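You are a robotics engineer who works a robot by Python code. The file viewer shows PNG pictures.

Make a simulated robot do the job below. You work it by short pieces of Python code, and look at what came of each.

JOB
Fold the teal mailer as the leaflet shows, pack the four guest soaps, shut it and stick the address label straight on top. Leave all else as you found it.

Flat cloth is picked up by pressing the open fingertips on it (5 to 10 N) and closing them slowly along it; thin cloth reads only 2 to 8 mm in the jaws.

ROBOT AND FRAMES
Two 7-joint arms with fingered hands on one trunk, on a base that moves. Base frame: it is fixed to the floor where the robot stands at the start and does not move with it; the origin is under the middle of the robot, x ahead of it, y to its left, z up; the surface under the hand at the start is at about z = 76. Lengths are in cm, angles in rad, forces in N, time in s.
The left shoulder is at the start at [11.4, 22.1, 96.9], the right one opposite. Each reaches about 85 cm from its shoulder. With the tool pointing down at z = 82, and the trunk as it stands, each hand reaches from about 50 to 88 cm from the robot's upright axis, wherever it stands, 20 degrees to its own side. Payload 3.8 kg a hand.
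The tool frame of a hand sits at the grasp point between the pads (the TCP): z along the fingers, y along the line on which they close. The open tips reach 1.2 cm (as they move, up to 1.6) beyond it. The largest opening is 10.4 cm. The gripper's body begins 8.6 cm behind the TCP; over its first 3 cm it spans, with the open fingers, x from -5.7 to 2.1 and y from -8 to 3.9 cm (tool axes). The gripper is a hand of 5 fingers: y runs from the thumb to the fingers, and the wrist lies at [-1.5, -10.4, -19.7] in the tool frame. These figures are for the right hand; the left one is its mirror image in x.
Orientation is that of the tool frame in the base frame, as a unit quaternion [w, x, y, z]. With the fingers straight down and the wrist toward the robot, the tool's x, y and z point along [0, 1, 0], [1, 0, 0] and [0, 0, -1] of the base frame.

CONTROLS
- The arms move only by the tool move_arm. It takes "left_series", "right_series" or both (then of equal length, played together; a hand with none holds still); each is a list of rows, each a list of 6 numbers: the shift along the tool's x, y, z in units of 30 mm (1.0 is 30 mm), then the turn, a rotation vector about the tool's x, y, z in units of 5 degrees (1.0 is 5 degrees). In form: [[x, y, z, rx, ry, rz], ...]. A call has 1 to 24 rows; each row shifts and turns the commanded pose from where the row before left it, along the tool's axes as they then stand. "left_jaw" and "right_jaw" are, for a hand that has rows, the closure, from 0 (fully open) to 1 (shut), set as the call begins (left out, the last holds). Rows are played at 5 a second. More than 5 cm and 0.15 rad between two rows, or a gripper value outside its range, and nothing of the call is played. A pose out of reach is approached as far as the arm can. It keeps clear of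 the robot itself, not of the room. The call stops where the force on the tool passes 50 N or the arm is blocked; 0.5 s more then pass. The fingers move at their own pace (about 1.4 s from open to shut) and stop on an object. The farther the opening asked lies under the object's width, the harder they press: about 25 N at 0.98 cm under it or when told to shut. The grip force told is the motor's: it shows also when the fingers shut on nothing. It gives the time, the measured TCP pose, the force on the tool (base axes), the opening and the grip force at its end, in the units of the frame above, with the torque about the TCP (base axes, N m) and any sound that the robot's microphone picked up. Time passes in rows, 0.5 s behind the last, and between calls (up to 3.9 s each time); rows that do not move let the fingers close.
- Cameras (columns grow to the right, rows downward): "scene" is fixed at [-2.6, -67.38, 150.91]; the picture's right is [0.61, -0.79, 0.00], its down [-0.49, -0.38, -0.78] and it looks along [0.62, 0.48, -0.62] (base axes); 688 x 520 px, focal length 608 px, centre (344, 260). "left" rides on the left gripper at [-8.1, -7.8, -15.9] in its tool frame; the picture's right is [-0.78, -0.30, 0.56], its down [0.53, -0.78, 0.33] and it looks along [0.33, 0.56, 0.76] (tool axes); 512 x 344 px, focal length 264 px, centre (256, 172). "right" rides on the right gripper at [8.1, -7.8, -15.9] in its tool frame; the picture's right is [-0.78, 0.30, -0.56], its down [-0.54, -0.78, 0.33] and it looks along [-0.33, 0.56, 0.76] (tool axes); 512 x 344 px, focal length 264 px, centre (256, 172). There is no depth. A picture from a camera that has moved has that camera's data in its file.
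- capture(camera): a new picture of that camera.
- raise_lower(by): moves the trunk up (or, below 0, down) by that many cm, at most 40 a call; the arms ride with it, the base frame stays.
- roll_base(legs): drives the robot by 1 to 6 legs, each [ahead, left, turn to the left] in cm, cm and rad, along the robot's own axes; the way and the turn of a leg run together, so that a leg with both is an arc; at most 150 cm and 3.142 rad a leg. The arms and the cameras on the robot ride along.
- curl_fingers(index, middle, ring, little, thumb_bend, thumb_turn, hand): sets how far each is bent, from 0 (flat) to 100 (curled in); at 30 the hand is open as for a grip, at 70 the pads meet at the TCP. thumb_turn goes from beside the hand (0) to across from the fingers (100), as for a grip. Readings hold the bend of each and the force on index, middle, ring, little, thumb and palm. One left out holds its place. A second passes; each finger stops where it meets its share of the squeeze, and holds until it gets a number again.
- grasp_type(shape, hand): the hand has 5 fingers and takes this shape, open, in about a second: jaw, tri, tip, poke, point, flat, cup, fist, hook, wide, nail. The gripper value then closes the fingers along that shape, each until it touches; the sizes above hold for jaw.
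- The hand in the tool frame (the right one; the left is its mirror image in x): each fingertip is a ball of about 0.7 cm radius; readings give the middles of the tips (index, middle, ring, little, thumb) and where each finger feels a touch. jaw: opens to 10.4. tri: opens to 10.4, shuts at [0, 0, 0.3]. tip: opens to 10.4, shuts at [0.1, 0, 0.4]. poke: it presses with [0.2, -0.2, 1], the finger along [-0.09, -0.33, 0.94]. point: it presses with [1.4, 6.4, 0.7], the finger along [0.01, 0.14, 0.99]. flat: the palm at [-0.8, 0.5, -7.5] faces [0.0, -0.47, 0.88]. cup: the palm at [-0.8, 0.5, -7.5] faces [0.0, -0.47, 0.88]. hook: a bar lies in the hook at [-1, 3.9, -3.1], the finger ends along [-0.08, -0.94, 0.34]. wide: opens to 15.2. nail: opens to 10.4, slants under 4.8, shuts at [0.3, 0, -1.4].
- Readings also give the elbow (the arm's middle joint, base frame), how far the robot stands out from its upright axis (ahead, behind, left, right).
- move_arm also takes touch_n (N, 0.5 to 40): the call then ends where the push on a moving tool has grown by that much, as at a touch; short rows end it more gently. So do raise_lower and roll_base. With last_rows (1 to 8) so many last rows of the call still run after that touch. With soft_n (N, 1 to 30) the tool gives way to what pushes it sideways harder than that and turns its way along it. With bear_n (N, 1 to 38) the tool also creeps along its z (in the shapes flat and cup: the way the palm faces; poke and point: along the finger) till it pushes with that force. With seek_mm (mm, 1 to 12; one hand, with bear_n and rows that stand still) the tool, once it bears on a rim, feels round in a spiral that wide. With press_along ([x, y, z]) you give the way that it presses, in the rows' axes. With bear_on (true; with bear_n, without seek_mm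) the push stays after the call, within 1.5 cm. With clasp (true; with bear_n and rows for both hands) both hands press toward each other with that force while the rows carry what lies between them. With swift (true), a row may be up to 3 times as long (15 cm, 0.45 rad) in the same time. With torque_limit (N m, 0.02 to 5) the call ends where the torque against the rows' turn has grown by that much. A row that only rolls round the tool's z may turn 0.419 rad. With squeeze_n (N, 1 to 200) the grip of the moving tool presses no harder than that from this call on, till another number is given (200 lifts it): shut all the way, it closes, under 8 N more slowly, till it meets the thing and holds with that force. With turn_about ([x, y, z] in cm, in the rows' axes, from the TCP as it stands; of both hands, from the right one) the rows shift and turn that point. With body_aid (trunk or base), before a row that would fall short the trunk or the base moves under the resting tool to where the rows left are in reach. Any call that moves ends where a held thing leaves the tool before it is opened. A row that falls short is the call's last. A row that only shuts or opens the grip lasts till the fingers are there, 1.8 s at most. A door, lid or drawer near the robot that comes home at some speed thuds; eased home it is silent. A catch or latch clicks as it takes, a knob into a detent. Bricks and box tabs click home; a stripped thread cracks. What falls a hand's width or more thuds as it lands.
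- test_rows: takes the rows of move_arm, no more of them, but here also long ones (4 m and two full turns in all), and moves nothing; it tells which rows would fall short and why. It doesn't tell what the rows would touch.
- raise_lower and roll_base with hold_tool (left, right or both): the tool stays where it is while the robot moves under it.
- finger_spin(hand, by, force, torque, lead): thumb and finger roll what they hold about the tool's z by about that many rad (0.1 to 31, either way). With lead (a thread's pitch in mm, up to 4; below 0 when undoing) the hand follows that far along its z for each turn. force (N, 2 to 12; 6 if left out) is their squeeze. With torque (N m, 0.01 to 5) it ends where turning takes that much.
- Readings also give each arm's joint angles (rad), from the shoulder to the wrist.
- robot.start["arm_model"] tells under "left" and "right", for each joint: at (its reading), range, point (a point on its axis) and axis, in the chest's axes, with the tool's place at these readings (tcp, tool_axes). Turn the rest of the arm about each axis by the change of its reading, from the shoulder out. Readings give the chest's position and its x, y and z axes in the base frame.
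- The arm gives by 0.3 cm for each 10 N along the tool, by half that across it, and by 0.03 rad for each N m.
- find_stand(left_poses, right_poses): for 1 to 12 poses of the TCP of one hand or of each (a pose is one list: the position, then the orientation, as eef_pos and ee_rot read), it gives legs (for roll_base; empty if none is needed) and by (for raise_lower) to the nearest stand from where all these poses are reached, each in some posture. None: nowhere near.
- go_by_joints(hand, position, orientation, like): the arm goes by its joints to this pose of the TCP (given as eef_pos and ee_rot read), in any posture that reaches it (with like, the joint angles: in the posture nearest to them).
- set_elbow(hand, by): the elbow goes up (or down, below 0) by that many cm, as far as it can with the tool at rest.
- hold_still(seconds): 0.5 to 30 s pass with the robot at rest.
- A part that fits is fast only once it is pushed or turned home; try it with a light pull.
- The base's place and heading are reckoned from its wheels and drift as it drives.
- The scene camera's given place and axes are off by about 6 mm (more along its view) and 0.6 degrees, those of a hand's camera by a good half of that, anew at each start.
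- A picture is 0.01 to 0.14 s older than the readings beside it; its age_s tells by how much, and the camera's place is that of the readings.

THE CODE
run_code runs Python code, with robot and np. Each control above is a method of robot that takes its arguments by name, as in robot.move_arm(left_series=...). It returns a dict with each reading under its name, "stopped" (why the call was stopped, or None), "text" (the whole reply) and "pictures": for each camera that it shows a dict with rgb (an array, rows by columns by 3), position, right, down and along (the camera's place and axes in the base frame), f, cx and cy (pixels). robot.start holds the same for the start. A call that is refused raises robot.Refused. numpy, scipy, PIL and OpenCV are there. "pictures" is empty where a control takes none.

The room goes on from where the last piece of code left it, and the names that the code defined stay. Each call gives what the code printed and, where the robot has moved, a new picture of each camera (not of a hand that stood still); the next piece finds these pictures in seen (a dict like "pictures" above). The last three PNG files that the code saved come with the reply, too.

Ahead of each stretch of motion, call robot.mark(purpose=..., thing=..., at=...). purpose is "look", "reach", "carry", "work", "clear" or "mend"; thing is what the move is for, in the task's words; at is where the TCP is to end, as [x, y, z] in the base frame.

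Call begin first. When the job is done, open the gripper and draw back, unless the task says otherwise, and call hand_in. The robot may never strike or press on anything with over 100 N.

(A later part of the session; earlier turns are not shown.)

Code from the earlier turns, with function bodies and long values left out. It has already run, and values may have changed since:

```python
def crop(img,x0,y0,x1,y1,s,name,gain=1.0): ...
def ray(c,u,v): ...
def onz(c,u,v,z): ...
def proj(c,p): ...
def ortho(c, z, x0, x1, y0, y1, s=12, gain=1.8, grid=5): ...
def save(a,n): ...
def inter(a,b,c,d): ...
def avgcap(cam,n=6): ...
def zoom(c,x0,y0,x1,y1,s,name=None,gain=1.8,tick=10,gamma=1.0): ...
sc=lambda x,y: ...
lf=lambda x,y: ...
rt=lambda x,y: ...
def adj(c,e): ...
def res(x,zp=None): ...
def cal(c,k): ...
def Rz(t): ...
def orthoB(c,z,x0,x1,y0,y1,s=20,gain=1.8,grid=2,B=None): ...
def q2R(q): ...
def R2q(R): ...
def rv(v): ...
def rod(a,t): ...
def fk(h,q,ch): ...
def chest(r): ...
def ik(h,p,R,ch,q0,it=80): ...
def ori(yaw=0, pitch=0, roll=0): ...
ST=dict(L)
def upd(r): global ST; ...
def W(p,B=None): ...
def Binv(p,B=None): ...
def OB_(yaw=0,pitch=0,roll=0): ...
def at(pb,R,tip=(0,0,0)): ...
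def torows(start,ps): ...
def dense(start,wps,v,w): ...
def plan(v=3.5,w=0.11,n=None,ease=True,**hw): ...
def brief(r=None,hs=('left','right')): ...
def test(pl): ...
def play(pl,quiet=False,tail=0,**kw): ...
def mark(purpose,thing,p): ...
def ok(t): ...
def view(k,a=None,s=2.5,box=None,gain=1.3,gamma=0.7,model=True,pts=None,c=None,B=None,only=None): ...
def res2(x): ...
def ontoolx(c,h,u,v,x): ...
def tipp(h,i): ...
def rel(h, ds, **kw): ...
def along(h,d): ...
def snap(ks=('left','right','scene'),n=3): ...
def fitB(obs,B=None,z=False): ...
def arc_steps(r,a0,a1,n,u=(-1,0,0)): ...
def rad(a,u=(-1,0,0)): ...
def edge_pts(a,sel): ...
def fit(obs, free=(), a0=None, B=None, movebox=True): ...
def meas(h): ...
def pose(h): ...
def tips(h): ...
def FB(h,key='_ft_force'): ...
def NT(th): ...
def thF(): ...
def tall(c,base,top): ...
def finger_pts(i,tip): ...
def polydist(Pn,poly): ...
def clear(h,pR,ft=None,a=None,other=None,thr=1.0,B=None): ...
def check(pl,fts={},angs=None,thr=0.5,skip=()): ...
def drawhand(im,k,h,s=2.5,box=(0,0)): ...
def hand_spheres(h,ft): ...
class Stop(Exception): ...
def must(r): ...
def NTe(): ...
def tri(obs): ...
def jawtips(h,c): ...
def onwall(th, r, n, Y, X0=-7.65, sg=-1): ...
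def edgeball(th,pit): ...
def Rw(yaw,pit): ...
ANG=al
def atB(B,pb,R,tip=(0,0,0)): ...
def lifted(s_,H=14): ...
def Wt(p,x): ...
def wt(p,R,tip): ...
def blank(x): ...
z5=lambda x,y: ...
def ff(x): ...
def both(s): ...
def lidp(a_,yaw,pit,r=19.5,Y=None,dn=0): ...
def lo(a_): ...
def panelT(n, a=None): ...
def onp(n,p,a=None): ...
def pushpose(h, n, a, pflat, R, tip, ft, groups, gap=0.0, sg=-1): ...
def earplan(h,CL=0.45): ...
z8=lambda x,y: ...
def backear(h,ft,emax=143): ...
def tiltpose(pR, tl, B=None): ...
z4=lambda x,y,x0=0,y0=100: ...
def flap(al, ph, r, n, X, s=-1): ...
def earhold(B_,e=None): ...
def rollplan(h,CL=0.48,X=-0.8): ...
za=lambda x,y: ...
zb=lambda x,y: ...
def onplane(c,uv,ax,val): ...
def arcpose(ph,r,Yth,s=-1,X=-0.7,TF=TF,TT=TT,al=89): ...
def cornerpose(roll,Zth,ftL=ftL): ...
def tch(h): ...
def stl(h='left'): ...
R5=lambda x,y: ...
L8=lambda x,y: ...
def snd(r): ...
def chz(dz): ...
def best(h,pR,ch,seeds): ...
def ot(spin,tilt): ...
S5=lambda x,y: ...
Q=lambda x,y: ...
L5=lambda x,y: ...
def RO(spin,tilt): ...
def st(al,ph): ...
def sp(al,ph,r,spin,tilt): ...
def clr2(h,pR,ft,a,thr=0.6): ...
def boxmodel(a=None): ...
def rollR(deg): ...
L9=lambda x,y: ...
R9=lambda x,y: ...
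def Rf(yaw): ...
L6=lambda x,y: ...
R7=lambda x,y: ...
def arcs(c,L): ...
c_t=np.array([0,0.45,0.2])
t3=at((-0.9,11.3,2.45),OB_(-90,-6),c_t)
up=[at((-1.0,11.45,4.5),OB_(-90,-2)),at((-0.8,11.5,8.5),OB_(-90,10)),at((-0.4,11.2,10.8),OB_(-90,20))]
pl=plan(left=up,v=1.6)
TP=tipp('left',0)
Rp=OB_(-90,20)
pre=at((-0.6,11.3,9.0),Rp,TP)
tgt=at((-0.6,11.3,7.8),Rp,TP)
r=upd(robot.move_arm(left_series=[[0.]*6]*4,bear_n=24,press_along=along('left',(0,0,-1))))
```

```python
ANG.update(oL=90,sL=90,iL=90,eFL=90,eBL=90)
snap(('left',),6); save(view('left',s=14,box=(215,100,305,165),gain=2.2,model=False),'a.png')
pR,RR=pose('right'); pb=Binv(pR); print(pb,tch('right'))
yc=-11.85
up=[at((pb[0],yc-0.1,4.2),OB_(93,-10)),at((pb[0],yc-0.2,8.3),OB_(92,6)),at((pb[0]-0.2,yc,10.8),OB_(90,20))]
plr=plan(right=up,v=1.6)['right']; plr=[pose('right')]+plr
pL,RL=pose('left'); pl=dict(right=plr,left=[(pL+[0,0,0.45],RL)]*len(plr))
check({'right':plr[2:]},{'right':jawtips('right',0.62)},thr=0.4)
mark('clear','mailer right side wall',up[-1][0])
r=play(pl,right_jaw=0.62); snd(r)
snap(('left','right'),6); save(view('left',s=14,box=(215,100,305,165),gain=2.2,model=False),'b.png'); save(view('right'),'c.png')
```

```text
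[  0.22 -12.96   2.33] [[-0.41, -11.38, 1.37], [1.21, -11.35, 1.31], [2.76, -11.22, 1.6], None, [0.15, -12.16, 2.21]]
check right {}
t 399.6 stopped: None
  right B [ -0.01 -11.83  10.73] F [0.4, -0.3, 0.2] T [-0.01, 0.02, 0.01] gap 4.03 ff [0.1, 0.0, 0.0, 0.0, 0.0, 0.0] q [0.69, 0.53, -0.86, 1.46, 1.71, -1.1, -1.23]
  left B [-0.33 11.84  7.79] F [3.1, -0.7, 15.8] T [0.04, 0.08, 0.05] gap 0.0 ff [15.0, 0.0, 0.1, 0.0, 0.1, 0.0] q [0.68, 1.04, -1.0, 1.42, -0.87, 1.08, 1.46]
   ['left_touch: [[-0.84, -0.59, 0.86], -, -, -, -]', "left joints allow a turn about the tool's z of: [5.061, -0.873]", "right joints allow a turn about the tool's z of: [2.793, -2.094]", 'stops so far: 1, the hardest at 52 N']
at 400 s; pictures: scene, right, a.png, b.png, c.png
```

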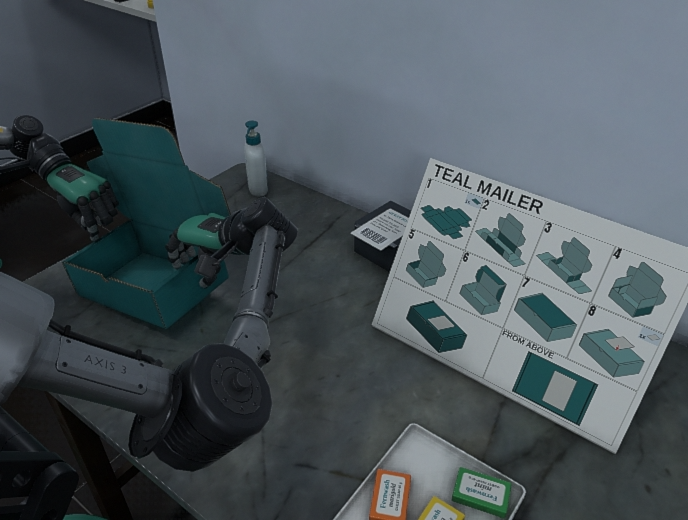

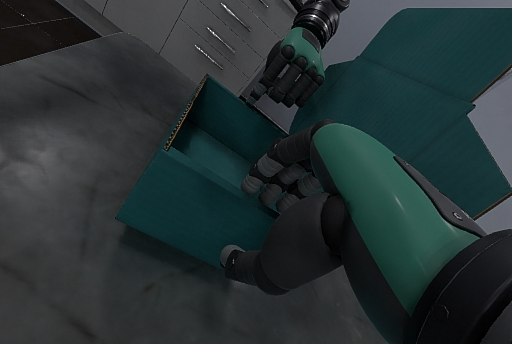

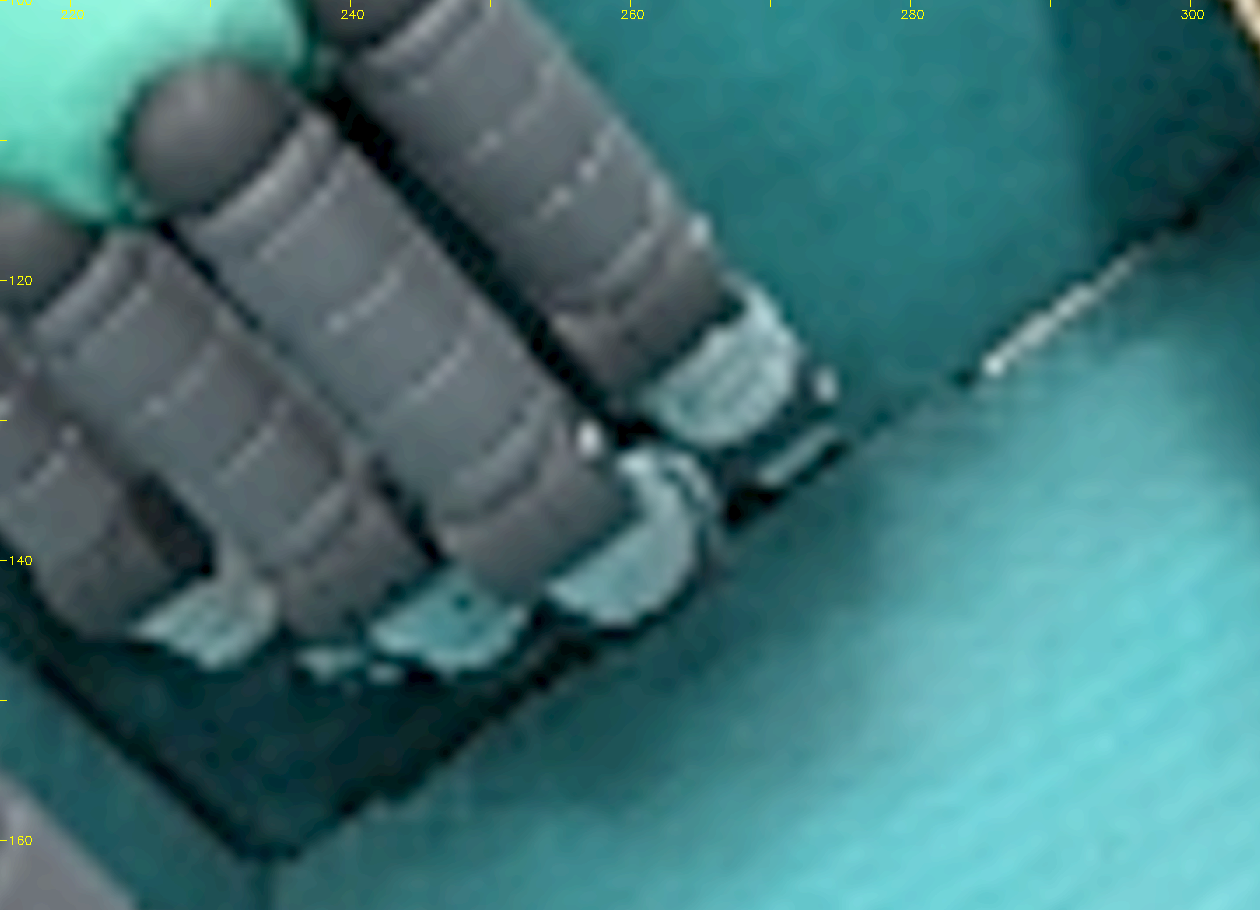

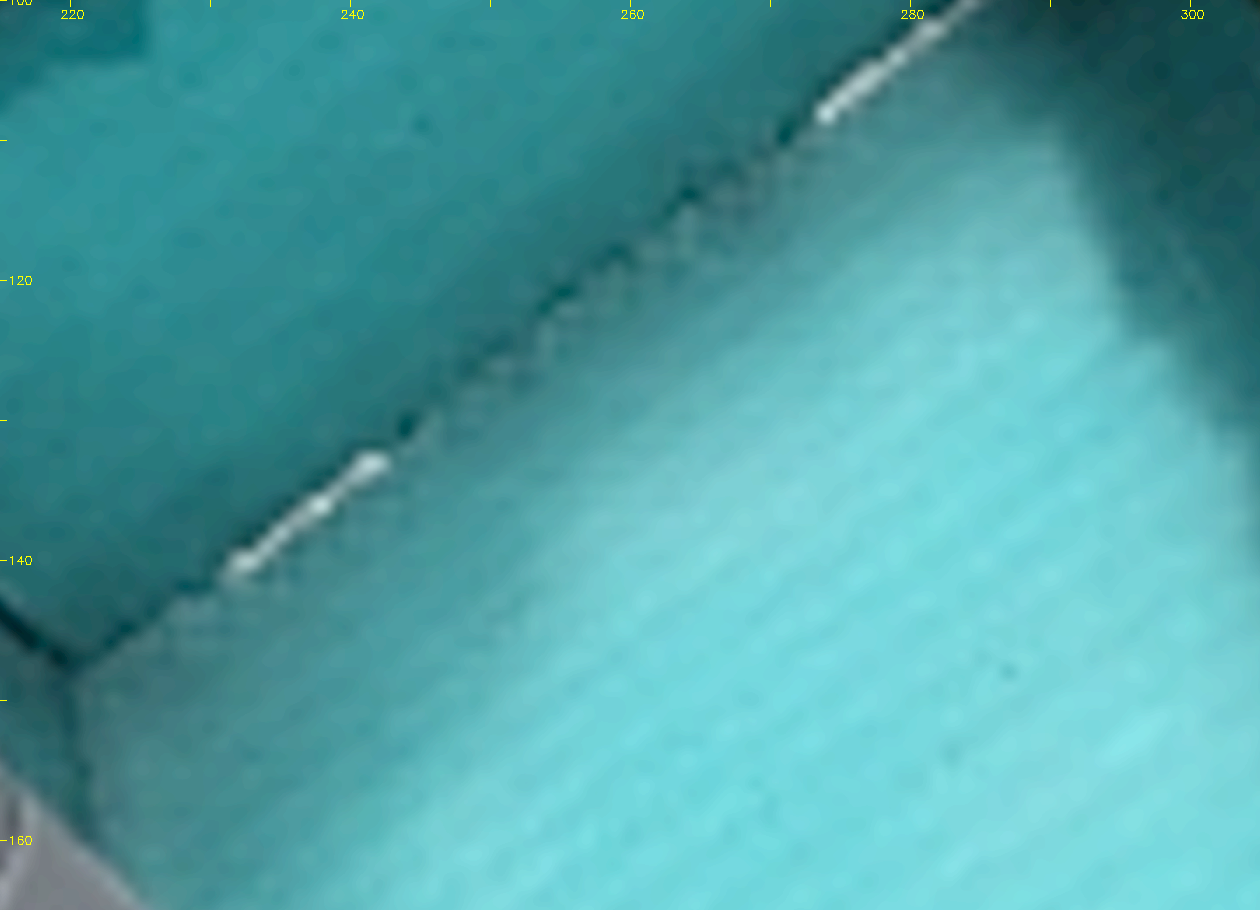

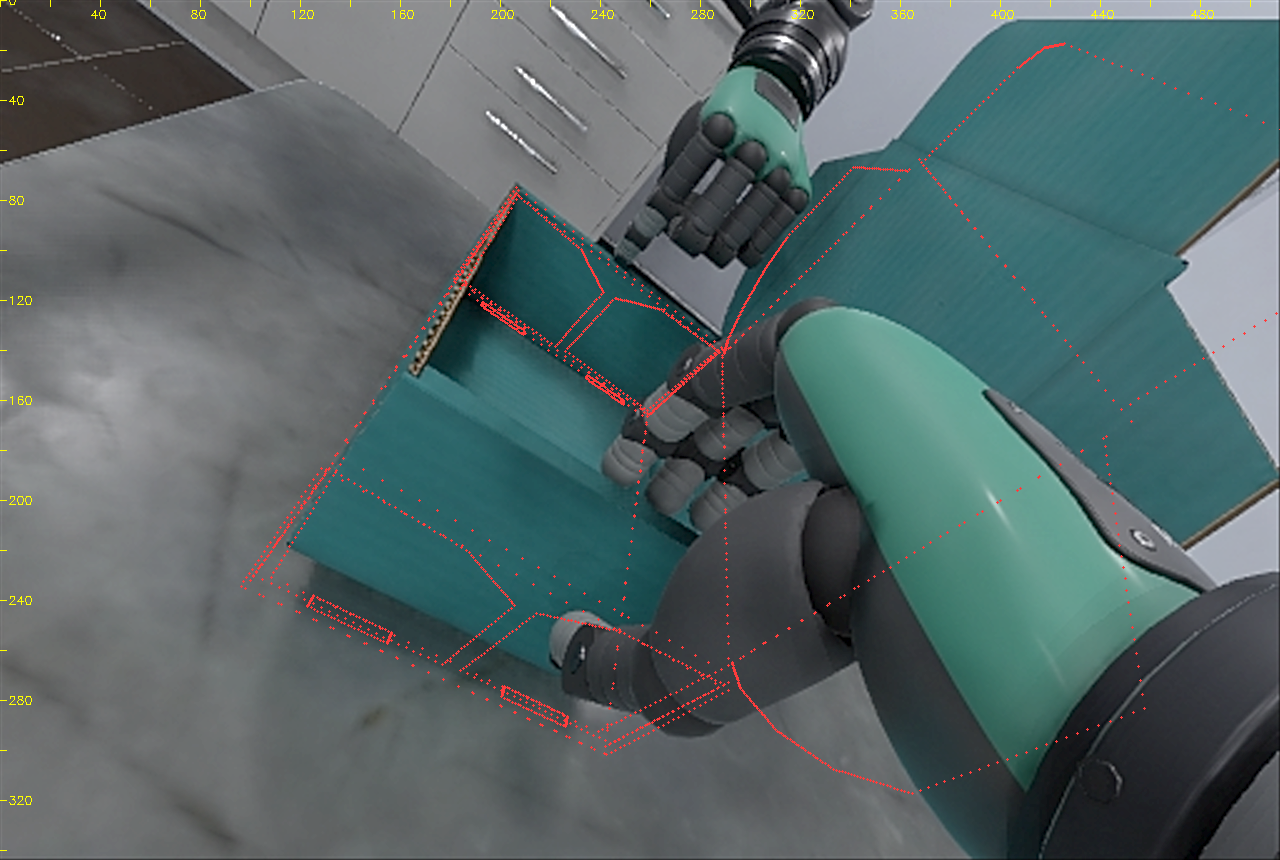

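```python
import inspect
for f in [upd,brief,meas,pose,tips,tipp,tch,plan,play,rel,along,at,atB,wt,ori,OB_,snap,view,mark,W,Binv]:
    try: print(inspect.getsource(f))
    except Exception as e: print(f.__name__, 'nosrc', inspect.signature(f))
```

```text
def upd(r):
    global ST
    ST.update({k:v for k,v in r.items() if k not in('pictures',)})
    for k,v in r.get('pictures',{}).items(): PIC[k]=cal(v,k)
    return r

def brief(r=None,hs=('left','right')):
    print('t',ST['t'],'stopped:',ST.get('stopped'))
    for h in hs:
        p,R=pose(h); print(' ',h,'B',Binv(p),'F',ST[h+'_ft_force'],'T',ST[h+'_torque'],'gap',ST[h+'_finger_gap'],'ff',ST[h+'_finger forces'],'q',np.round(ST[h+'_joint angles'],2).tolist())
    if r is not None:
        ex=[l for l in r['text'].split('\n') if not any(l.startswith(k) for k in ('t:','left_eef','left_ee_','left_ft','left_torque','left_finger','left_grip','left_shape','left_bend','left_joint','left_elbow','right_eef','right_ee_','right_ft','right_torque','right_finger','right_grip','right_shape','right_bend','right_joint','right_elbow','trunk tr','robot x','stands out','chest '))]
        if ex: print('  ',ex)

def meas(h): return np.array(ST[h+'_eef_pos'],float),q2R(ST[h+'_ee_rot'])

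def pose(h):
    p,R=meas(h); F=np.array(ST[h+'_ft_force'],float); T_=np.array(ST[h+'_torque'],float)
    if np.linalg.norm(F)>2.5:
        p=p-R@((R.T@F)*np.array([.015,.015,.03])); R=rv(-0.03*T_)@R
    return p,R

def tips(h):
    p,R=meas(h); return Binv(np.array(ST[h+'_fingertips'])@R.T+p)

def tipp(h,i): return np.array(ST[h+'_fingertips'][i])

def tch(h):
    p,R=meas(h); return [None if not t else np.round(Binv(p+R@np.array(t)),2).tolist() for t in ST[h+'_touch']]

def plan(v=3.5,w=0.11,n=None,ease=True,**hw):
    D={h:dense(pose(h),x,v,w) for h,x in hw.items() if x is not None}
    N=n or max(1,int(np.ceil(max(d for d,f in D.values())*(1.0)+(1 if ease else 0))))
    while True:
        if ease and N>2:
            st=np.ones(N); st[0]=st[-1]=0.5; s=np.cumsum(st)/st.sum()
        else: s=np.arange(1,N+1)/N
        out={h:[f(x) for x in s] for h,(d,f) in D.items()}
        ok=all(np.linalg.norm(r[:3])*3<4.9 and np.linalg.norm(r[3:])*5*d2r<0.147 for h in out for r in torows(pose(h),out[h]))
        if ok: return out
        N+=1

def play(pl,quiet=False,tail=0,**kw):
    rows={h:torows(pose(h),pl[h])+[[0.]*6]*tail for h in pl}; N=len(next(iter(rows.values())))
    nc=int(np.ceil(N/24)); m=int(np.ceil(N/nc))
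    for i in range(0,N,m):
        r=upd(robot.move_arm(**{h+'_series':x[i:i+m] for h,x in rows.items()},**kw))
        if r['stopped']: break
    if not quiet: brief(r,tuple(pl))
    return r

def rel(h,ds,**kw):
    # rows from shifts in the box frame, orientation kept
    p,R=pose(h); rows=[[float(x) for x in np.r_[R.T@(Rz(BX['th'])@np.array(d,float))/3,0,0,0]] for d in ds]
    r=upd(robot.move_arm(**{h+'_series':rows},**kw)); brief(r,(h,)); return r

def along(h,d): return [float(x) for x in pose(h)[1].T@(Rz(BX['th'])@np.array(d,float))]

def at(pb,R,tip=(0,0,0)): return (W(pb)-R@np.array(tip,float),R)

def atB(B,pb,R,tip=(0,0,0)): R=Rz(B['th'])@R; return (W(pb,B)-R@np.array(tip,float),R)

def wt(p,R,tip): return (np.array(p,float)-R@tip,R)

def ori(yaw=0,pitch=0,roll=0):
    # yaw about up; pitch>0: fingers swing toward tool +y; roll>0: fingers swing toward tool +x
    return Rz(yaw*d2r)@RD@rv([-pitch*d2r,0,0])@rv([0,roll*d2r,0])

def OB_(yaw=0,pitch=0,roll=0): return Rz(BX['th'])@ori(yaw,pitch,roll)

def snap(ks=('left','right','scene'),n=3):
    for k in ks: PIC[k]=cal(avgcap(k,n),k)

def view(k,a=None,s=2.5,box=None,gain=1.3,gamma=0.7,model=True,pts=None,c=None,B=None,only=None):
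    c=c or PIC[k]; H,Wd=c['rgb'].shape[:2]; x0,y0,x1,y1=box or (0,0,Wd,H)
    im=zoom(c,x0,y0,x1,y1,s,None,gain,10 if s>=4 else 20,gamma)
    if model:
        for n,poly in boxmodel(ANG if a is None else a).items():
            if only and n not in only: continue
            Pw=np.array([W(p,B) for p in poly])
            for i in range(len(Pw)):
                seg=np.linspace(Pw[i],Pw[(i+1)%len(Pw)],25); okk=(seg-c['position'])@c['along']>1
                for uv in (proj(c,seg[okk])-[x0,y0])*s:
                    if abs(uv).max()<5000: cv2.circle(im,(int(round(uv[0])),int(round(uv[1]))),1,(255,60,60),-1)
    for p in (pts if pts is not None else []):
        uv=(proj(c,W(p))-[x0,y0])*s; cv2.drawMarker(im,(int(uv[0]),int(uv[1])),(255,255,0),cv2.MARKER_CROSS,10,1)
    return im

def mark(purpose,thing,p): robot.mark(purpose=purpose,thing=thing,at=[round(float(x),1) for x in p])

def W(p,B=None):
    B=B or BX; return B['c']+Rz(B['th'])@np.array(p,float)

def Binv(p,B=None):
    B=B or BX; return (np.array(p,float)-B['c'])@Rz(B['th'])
at 400 s; pictures: none, as the robot has not moved
```

```python
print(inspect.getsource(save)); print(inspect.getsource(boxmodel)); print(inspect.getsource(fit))
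snap()
brief()
print(tips('left'),tch('left')); print(tips('right'),tch('right'))
save(view('scene',s=2,box=(100,60,600,440)),'a'); save(view('left',s=2),'b'); save(view('right',s=2),'c')
```

```text
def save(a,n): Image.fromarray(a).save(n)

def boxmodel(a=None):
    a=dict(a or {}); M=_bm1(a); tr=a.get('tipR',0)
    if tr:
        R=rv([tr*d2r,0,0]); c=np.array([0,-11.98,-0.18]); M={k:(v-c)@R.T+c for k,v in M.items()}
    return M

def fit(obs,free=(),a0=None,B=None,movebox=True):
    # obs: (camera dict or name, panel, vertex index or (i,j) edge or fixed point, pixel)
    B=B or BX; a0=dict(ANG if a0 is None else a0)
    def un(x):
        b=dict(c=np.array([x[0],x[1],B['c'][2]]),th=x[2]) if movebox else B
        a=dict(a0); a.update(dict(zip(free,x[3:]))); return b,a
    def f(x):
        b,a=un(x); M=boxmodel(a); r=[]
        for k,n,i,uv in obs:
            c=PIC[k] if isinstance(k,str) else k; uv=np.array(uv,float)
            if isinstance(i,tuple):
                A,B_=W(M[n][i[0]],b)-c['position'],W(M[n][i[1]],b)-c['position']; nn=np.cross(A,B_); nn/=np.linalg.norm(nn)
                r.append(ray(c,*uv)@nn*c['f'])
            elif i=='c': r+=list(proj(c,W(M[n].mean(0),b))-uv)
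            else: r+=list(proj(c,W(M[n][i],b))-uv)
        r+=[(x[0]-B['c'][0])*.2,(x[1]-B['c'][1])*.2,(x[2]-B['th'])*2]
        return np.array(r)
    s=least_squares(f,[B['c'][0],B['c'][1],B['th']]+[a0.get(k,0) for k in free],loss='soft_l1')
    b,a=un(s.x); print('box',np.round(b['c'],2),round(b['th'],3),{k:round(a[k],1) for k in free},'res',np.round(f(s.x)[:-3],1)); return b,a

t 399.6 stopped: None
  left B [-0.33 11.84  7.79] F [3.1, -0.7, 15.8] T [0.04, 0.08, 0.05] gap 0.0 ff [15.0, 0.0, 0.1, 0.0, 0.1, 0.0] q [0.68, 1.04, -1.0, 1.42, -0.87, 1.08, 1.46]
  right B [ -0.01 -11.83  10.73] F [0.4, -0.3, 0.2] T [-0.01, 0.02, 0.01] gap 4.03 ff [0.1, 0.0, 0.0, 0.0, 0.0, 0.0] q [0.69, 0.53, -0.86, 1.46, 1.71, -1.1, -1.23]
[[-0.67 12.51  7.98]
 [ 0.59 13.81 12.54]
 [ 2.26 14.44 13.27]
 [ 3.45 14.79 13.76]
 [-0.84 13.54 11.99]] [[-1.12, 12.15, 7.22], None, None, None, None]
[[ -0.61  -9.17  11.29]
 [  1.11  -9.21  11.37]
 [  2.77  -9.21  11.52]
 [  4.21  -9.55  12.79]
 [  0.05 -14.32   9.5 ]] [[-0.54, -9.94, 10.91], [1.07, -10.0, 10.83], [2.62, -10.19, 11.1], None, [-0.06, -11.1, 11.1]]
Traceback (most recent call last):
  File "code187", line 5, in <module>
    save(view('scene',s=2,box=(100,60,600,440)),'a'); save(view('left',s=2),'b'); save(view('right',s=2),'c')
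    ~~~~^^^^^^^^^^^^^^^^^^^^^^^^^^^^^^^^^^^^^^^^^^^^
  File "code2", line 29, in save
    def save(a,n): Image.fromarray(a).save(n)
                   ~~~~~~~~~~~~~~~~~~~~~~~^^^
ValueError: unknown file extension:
at 400 s; pictures: none, as the robot has not moved
```

```python
save(view('scene',s=2,box=(100,60,600,440)),'a.png'); save(view('left',s=2),'b.png'); save(view('right',s=2),'c.png')
print(ST['right_finger forces'],ST['right_touch'])
```

```text
[0.1, 0.0, 0.0, 0.0, 0.0, 0.0] [[0.53, 1.84, 0.48], [-1.08, 1.76, 0.53], [-2.63, 1.68, 0.21], None, [0.05, 0.81, -0.1]]
at 400 s; pictures: a.png, b.png, c.png
```

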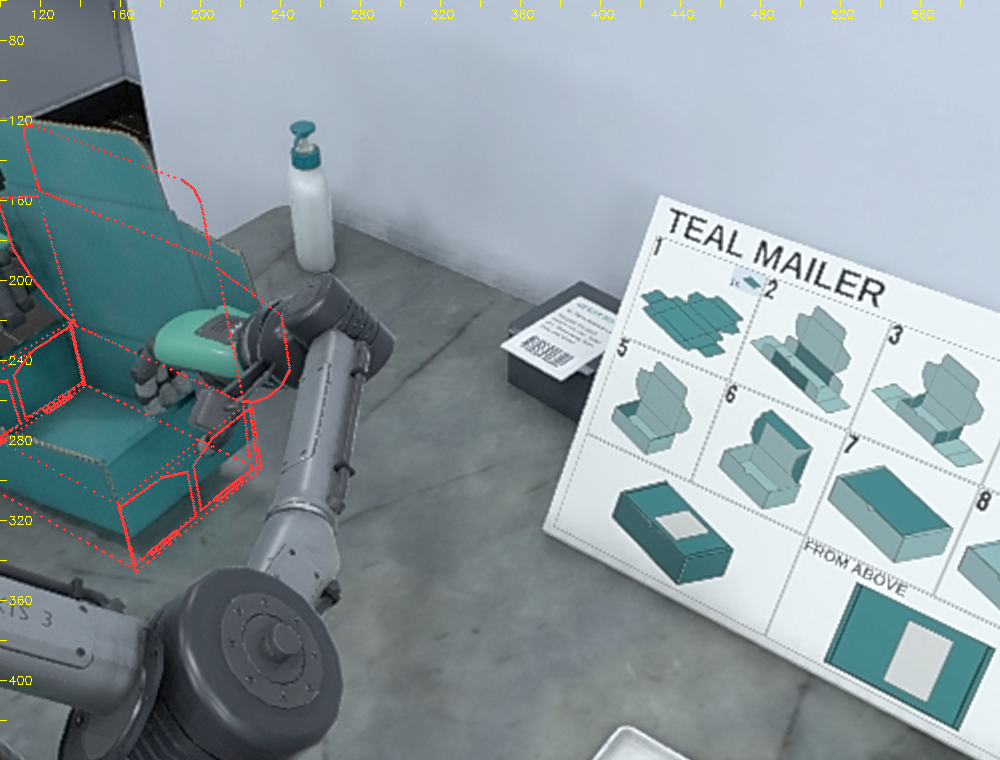

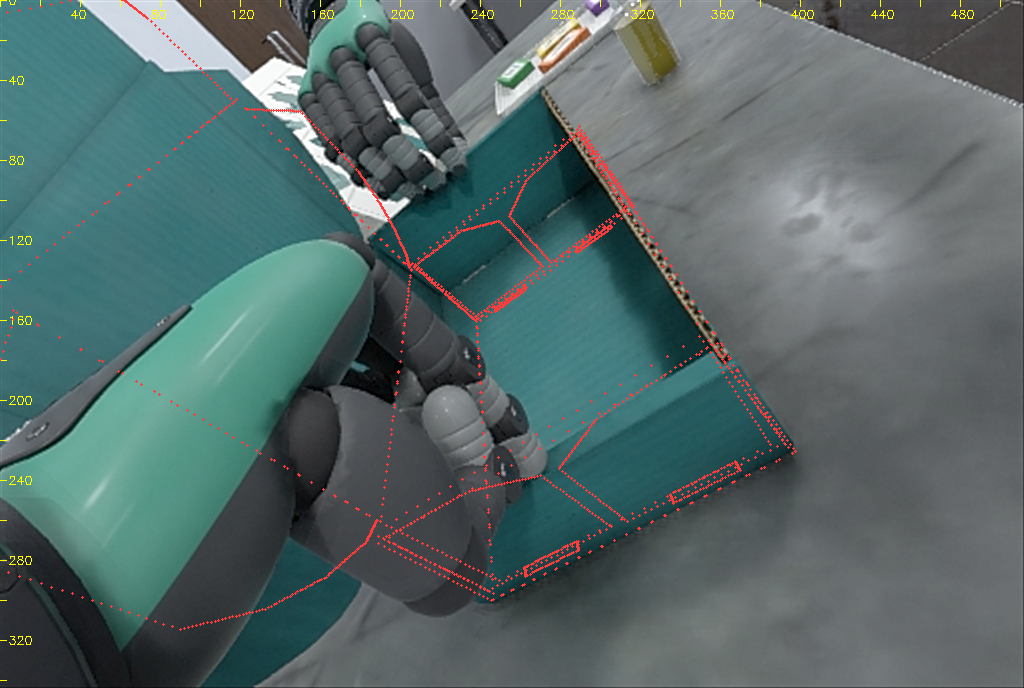

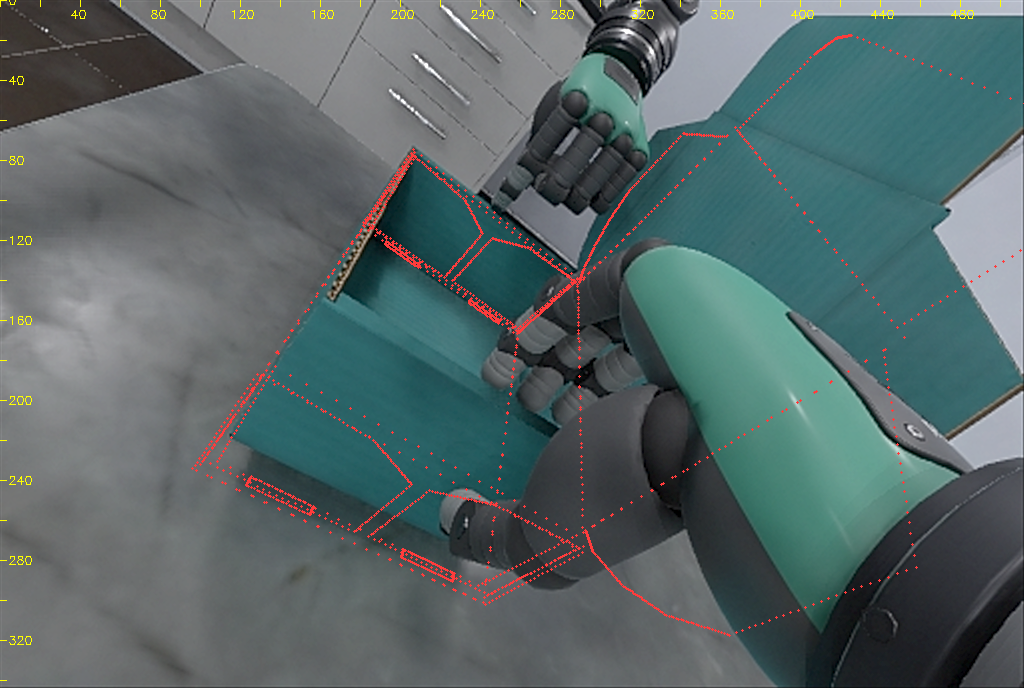

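```python
mark('mend','teal mailer',W((-0.33,10.8,7.95)))
r=rel('left',[(0,-0.2,0.06),(0,-0.3,0.06),(0,-0.3,0.03),(0,-0.25,0.02),(0,0,0)])
snap()
print(tips('left'),tch('left'))
save(view('scene',s=2.5,box=(0,60,400,400)),'a.png'); save(view('left',s=2),'b.png'); save(view('right',s=2),'c.png')
```

```text
t 401.2 stopped: None
  left B [-0.43 10.91  7.8 ] F [-1.6, 4.8, 10.1] T [0.03, 0.08, 0.03] gap 0.0 ff [10.4, 0.0, 0.1, 0.0, 0.0, 0.0] q [0.68, 1.04, -1.01, 1.44, -0.89, 1.06, 1.49]
   ['left_touch: [[-0.61, -0.31, 0.81], -, -, -, -]', "left joints allow a turn about the tool's z of: [5.934, -0.873]", 'stops so far: 1, the hardest at 52 N']
[[-0.76 11.58  7.82]
 [ 0.43 12.93 12.43]
 [ 2.09 13.55 13.16]
 [ 3.28 13.9  13.65]
 [-0.95 12.91 11.67]] [[-1.07, 11.05, 7.25], None, None, None, None]
at 401 s; pictures: scene, left, a.png, b.png, c.png
```

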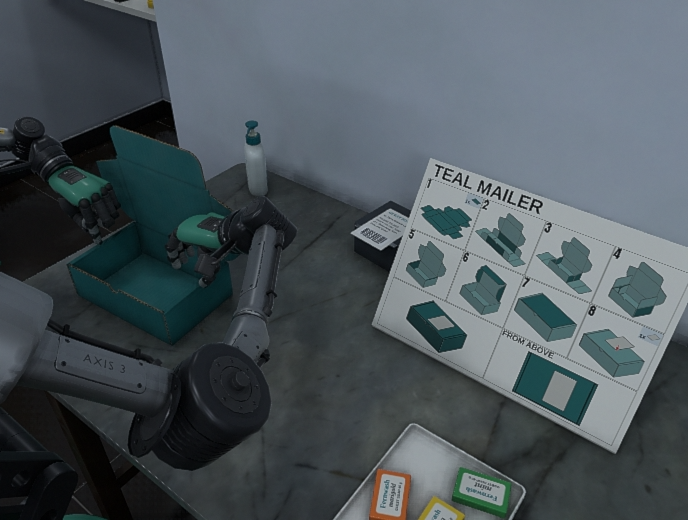

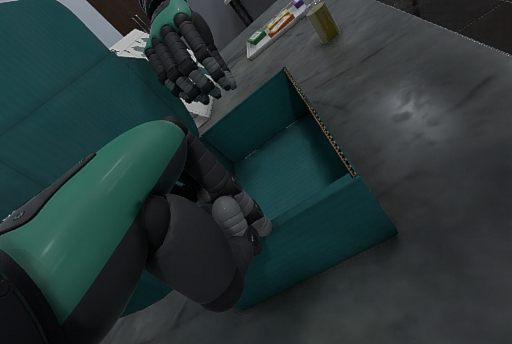

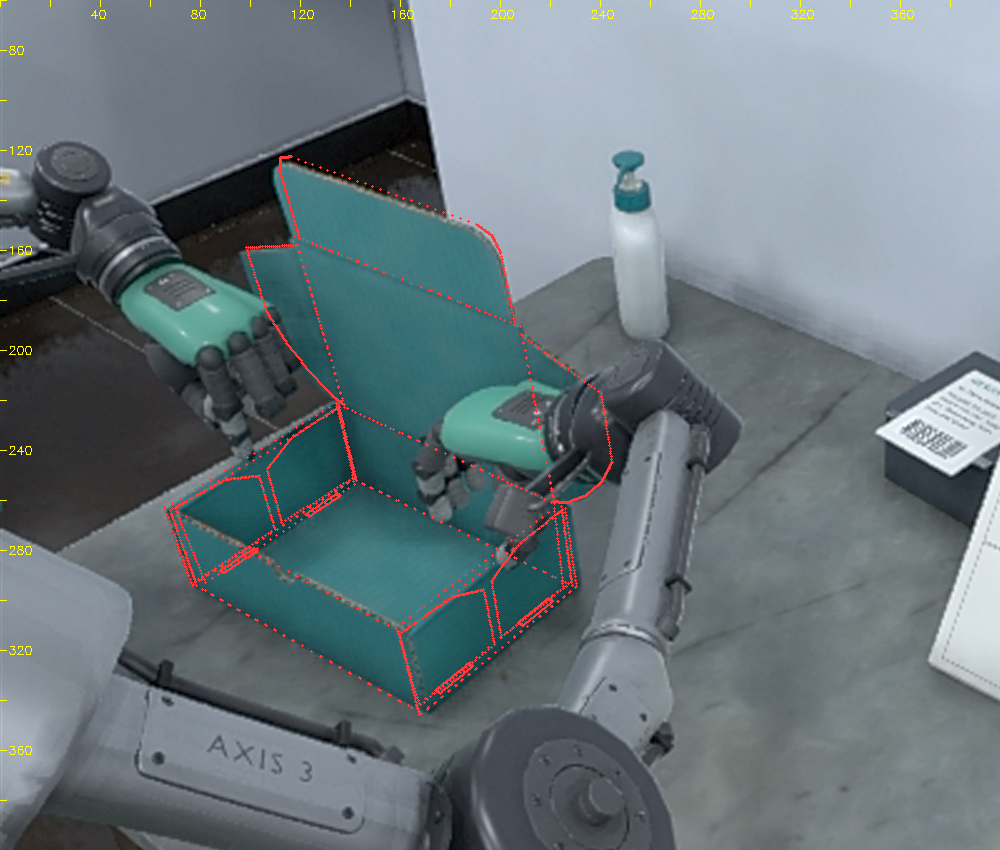

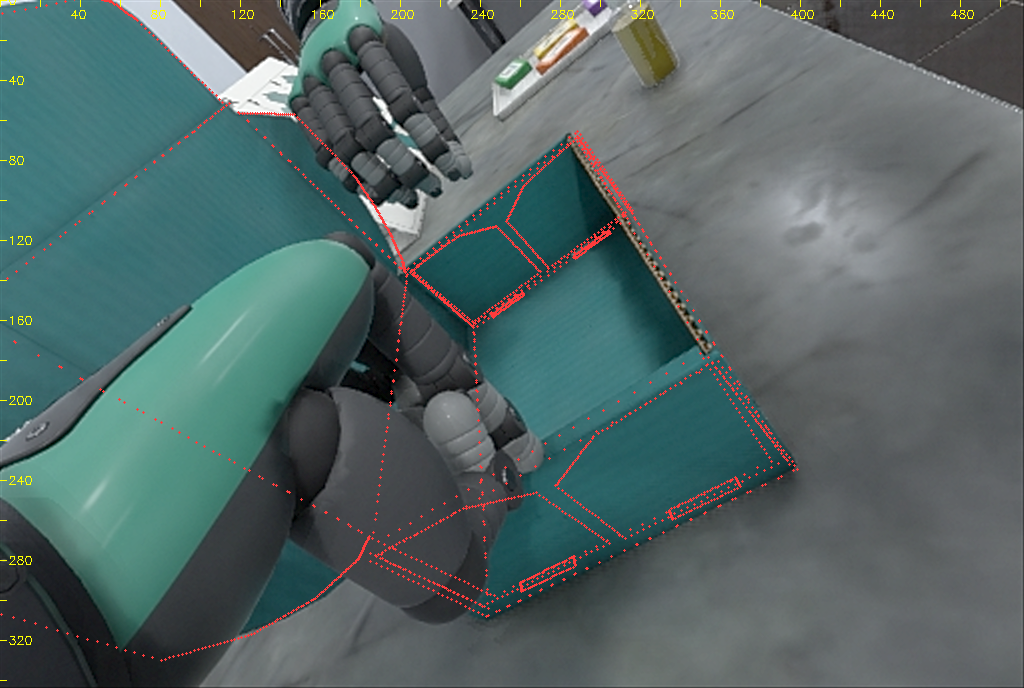

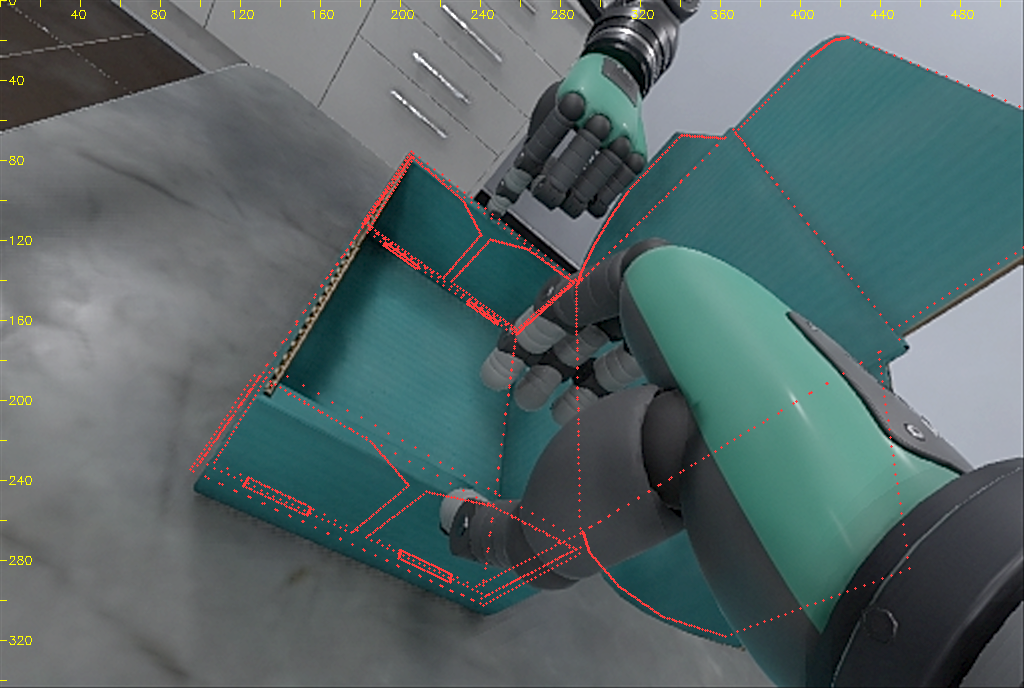

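```python
snap(n=6)
save(view('left',s=6,box=(190,55,340,185),model=False,gain=1.8),'a.png')
save(view('right',s=6,box=(165,65,315,185),model=False,gain=1.8),'b.png')
save(view('scene',s=5,box=(55,200,245,355),model=False,gain=1.8),'c.png')
print({k:np.round(v,2).tolist() for k,v in boxmodel(ANG).items()})
```

```text
{'base': [[-7.65, -11.8, 0.0], [7.65, -11.8, 0.0], [7.65, 11.8, 0.0], [-7.65, 11.8, 0.0]], 'F': [[-7.65, -11.5, 0.0], [-7.62, -11.5, 7.35], [-7.62, 11.5, 7.35], [-7.65, 11.5, 0.0]], 'B': [[7.65, -11.5, 0.0], [7.79, -11.5, 7.35], [7.79, 11.5, 7.35], [7.65, 11.5, 0.0]], 'lid': [[7.79, -10.8, 7.35], [7.21, -10.8, 22.34], [7.21, 10.8, 22.34], [7.79, 10.8, 7.35]], 'tuck': [[7.21, -10.3, 22.34], [7.0, -10.3, 27.63], [6.96, -9.8, 28.73], [6.94, -8.6, 29.13], [6.94, 8.6, 29.13], [6.96, 9.8, 28.73], [7.0, 10.3, 27.63], [7.21, 10.3, 22.34]], 'eFL': [[-7.65, 11.5, 0.4], [-0.35, 11.5, 0.37], [-0.32, 11.5, 5.52], [-2.92, 11.5, 6.83], [-7.62, 11.5, 7.1]], 'eBL': [[7.66, 11.5, 0.4], [0.36, 11.5, 0.54], [0.46, 11.5, 5.69], [3.08, 11.5, 6.94], [7.78, 11.5, 7.1]], 'wL': [[7.78, 10.8, 7.55], [7.77, 12.0, 7.95], [7.7, 14.1, 9.55], [7.63, 15.9, 11.55], [7.54, 17.2, 13.84], [7.32, 17.2, 19.44], [7.23, 10.8, 21.64]], 'oL': [[-7.8, 11.8, 0.0], [-7.8, 11.8, 7.3], [7.8, 11.8, 7.3], [7.8, 11.8, 0.0]], 'iL': [[-7.45, 11.1, 7.3], [-7.15, 11.1, 0.1], [7.15, 11.1, 0.1], [7.45, 11.1, 7.3]], 'slotL-1': [[-2.5, 11.0, 0.0], [-5.6, 11.0, 0.0], [-5.6, 11.45, 0.0], [-2.5, 11.45, 0.0]], 'slotL1': [[2.5, 11.0, 0.0], [5.6, 11.0, 0.0], [5.6, 11.45, 0.0], [2.5, 11.45, 0.0]], 'eFR': [[-7.65, -11.5, 0.4], [-0.35, -11.5, 0.37], [-0.32, -11.5, 5.52], [-2.92, -11.5, 6.83], [-7.62, -11.5, 7.1]], 'eBR': [[7.66, -11.5, 0.4], [0.36, -11.5, 0.54], [0.46, -11.5, 5.69], [3.08, -11.5, 6.94], [7.78, -11.5, 7.1]],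 'wR': [[7.78, -10.8, 7.55], [7.77, -12.0, 7.95], [7.7, -14.1, 9.55], [7.63, -15.9, 11.55], [7.54, -17.2, 13.84], [7.32, -17.2, 19.44], [7.23, -10.8, 21.64]], 'oR': [[-7.8, -11.8, 0.0], [-7.8, -11.8, 7.3], [7.8, -11.8, 7.3], [7.8, -11.8, 0.0]], 'iR': [[-7.45, -11.1, 7.3], [-7.15, -11.1, 0.1], [7.15, -11.1, 0.1], [7.45, -11.1, 7.3]], 'slotR-1': [[-2.5, -11.0, 0.0], [-5.6, -11.0, 0.0], [-5.6, -11.45, 0.0], [-2.5, -11.45, 0.0]], 'slotR1': [[2.5, -11.0, 0.0], [5.6, -11.0, 0.0], [5.6, -11.45, 0.0], [2.5, -11.45, 0.0]]}
at 401 s; pictures: a.png, b.png, c.png
```

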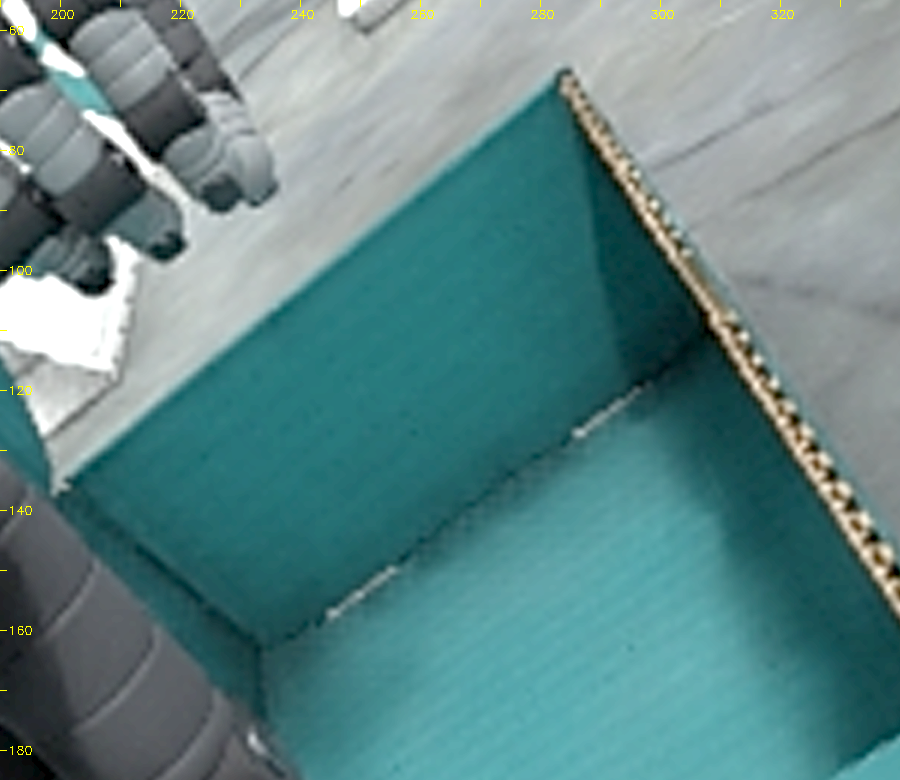

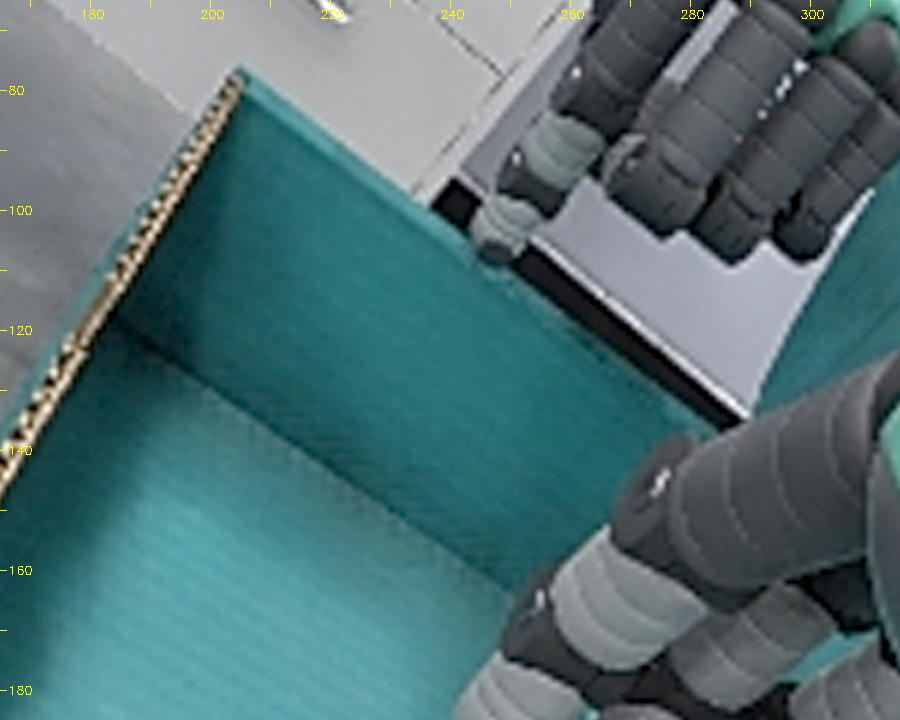

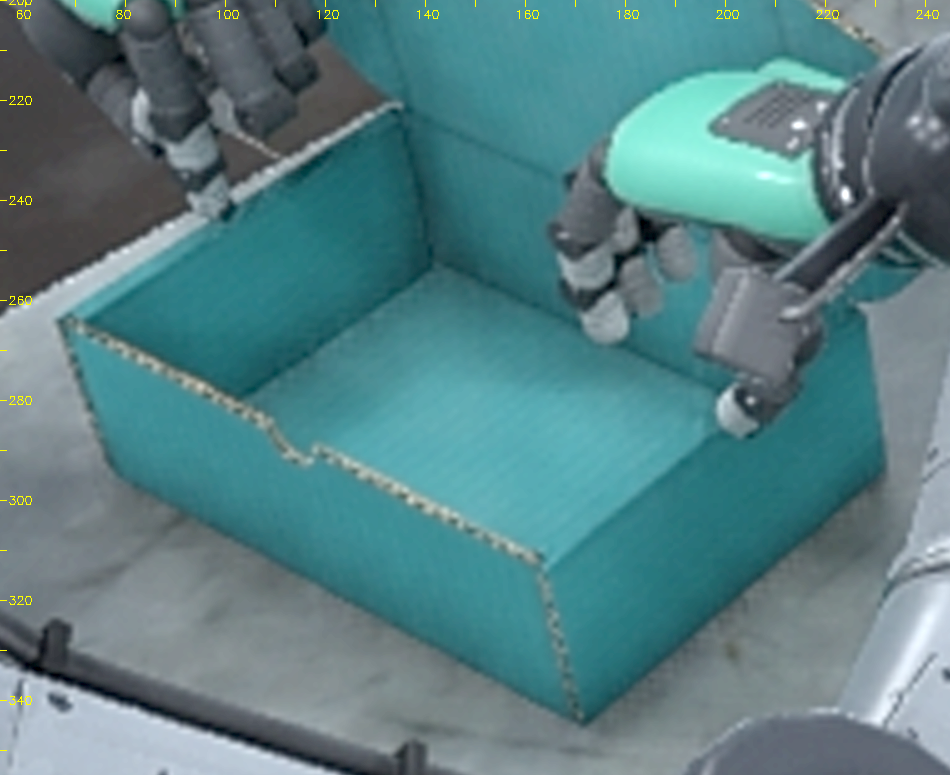

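```python
mark('clear','teal mailer',W((-0.4,11.2,10.8)))
r=rel('left',[(0,0.05,0.4),(0,0.1,0.9),(0,0.1,1.1),(0,0.05,0.6)])
snap(n=6)
save(view('left',s=6,box=(190,65,340,195),model=False,gain=1.8),'a.png')
save(view('right',s=6,box=(165,65,315,185),model=False,gain=1.8),'b.png')
save(view('scene',s=5,box=(55,200,245,355),model=False,gain=1.8),'c.png')
```

```text
t 402.5 stopped: None
  left B [-0.43 10.98 10.67] F [-0.3, 0.4, -0.3] T [-0.01, -0.01, 0.02] gap 0.0 ff [0.0, 0.0, 0.1, 0.0, 0.0, 0.0] q [0.7, 1.08, -1.0, 1.51, -0.89, 1.07, 1.54]
   ["left joints allow a turn about the tool's z of: [5.061, -0.873]", 'stops so far: 1, the hardest at 52 N']
at 403 s; pictures: scene, left, a.png, b.png, c.png
```

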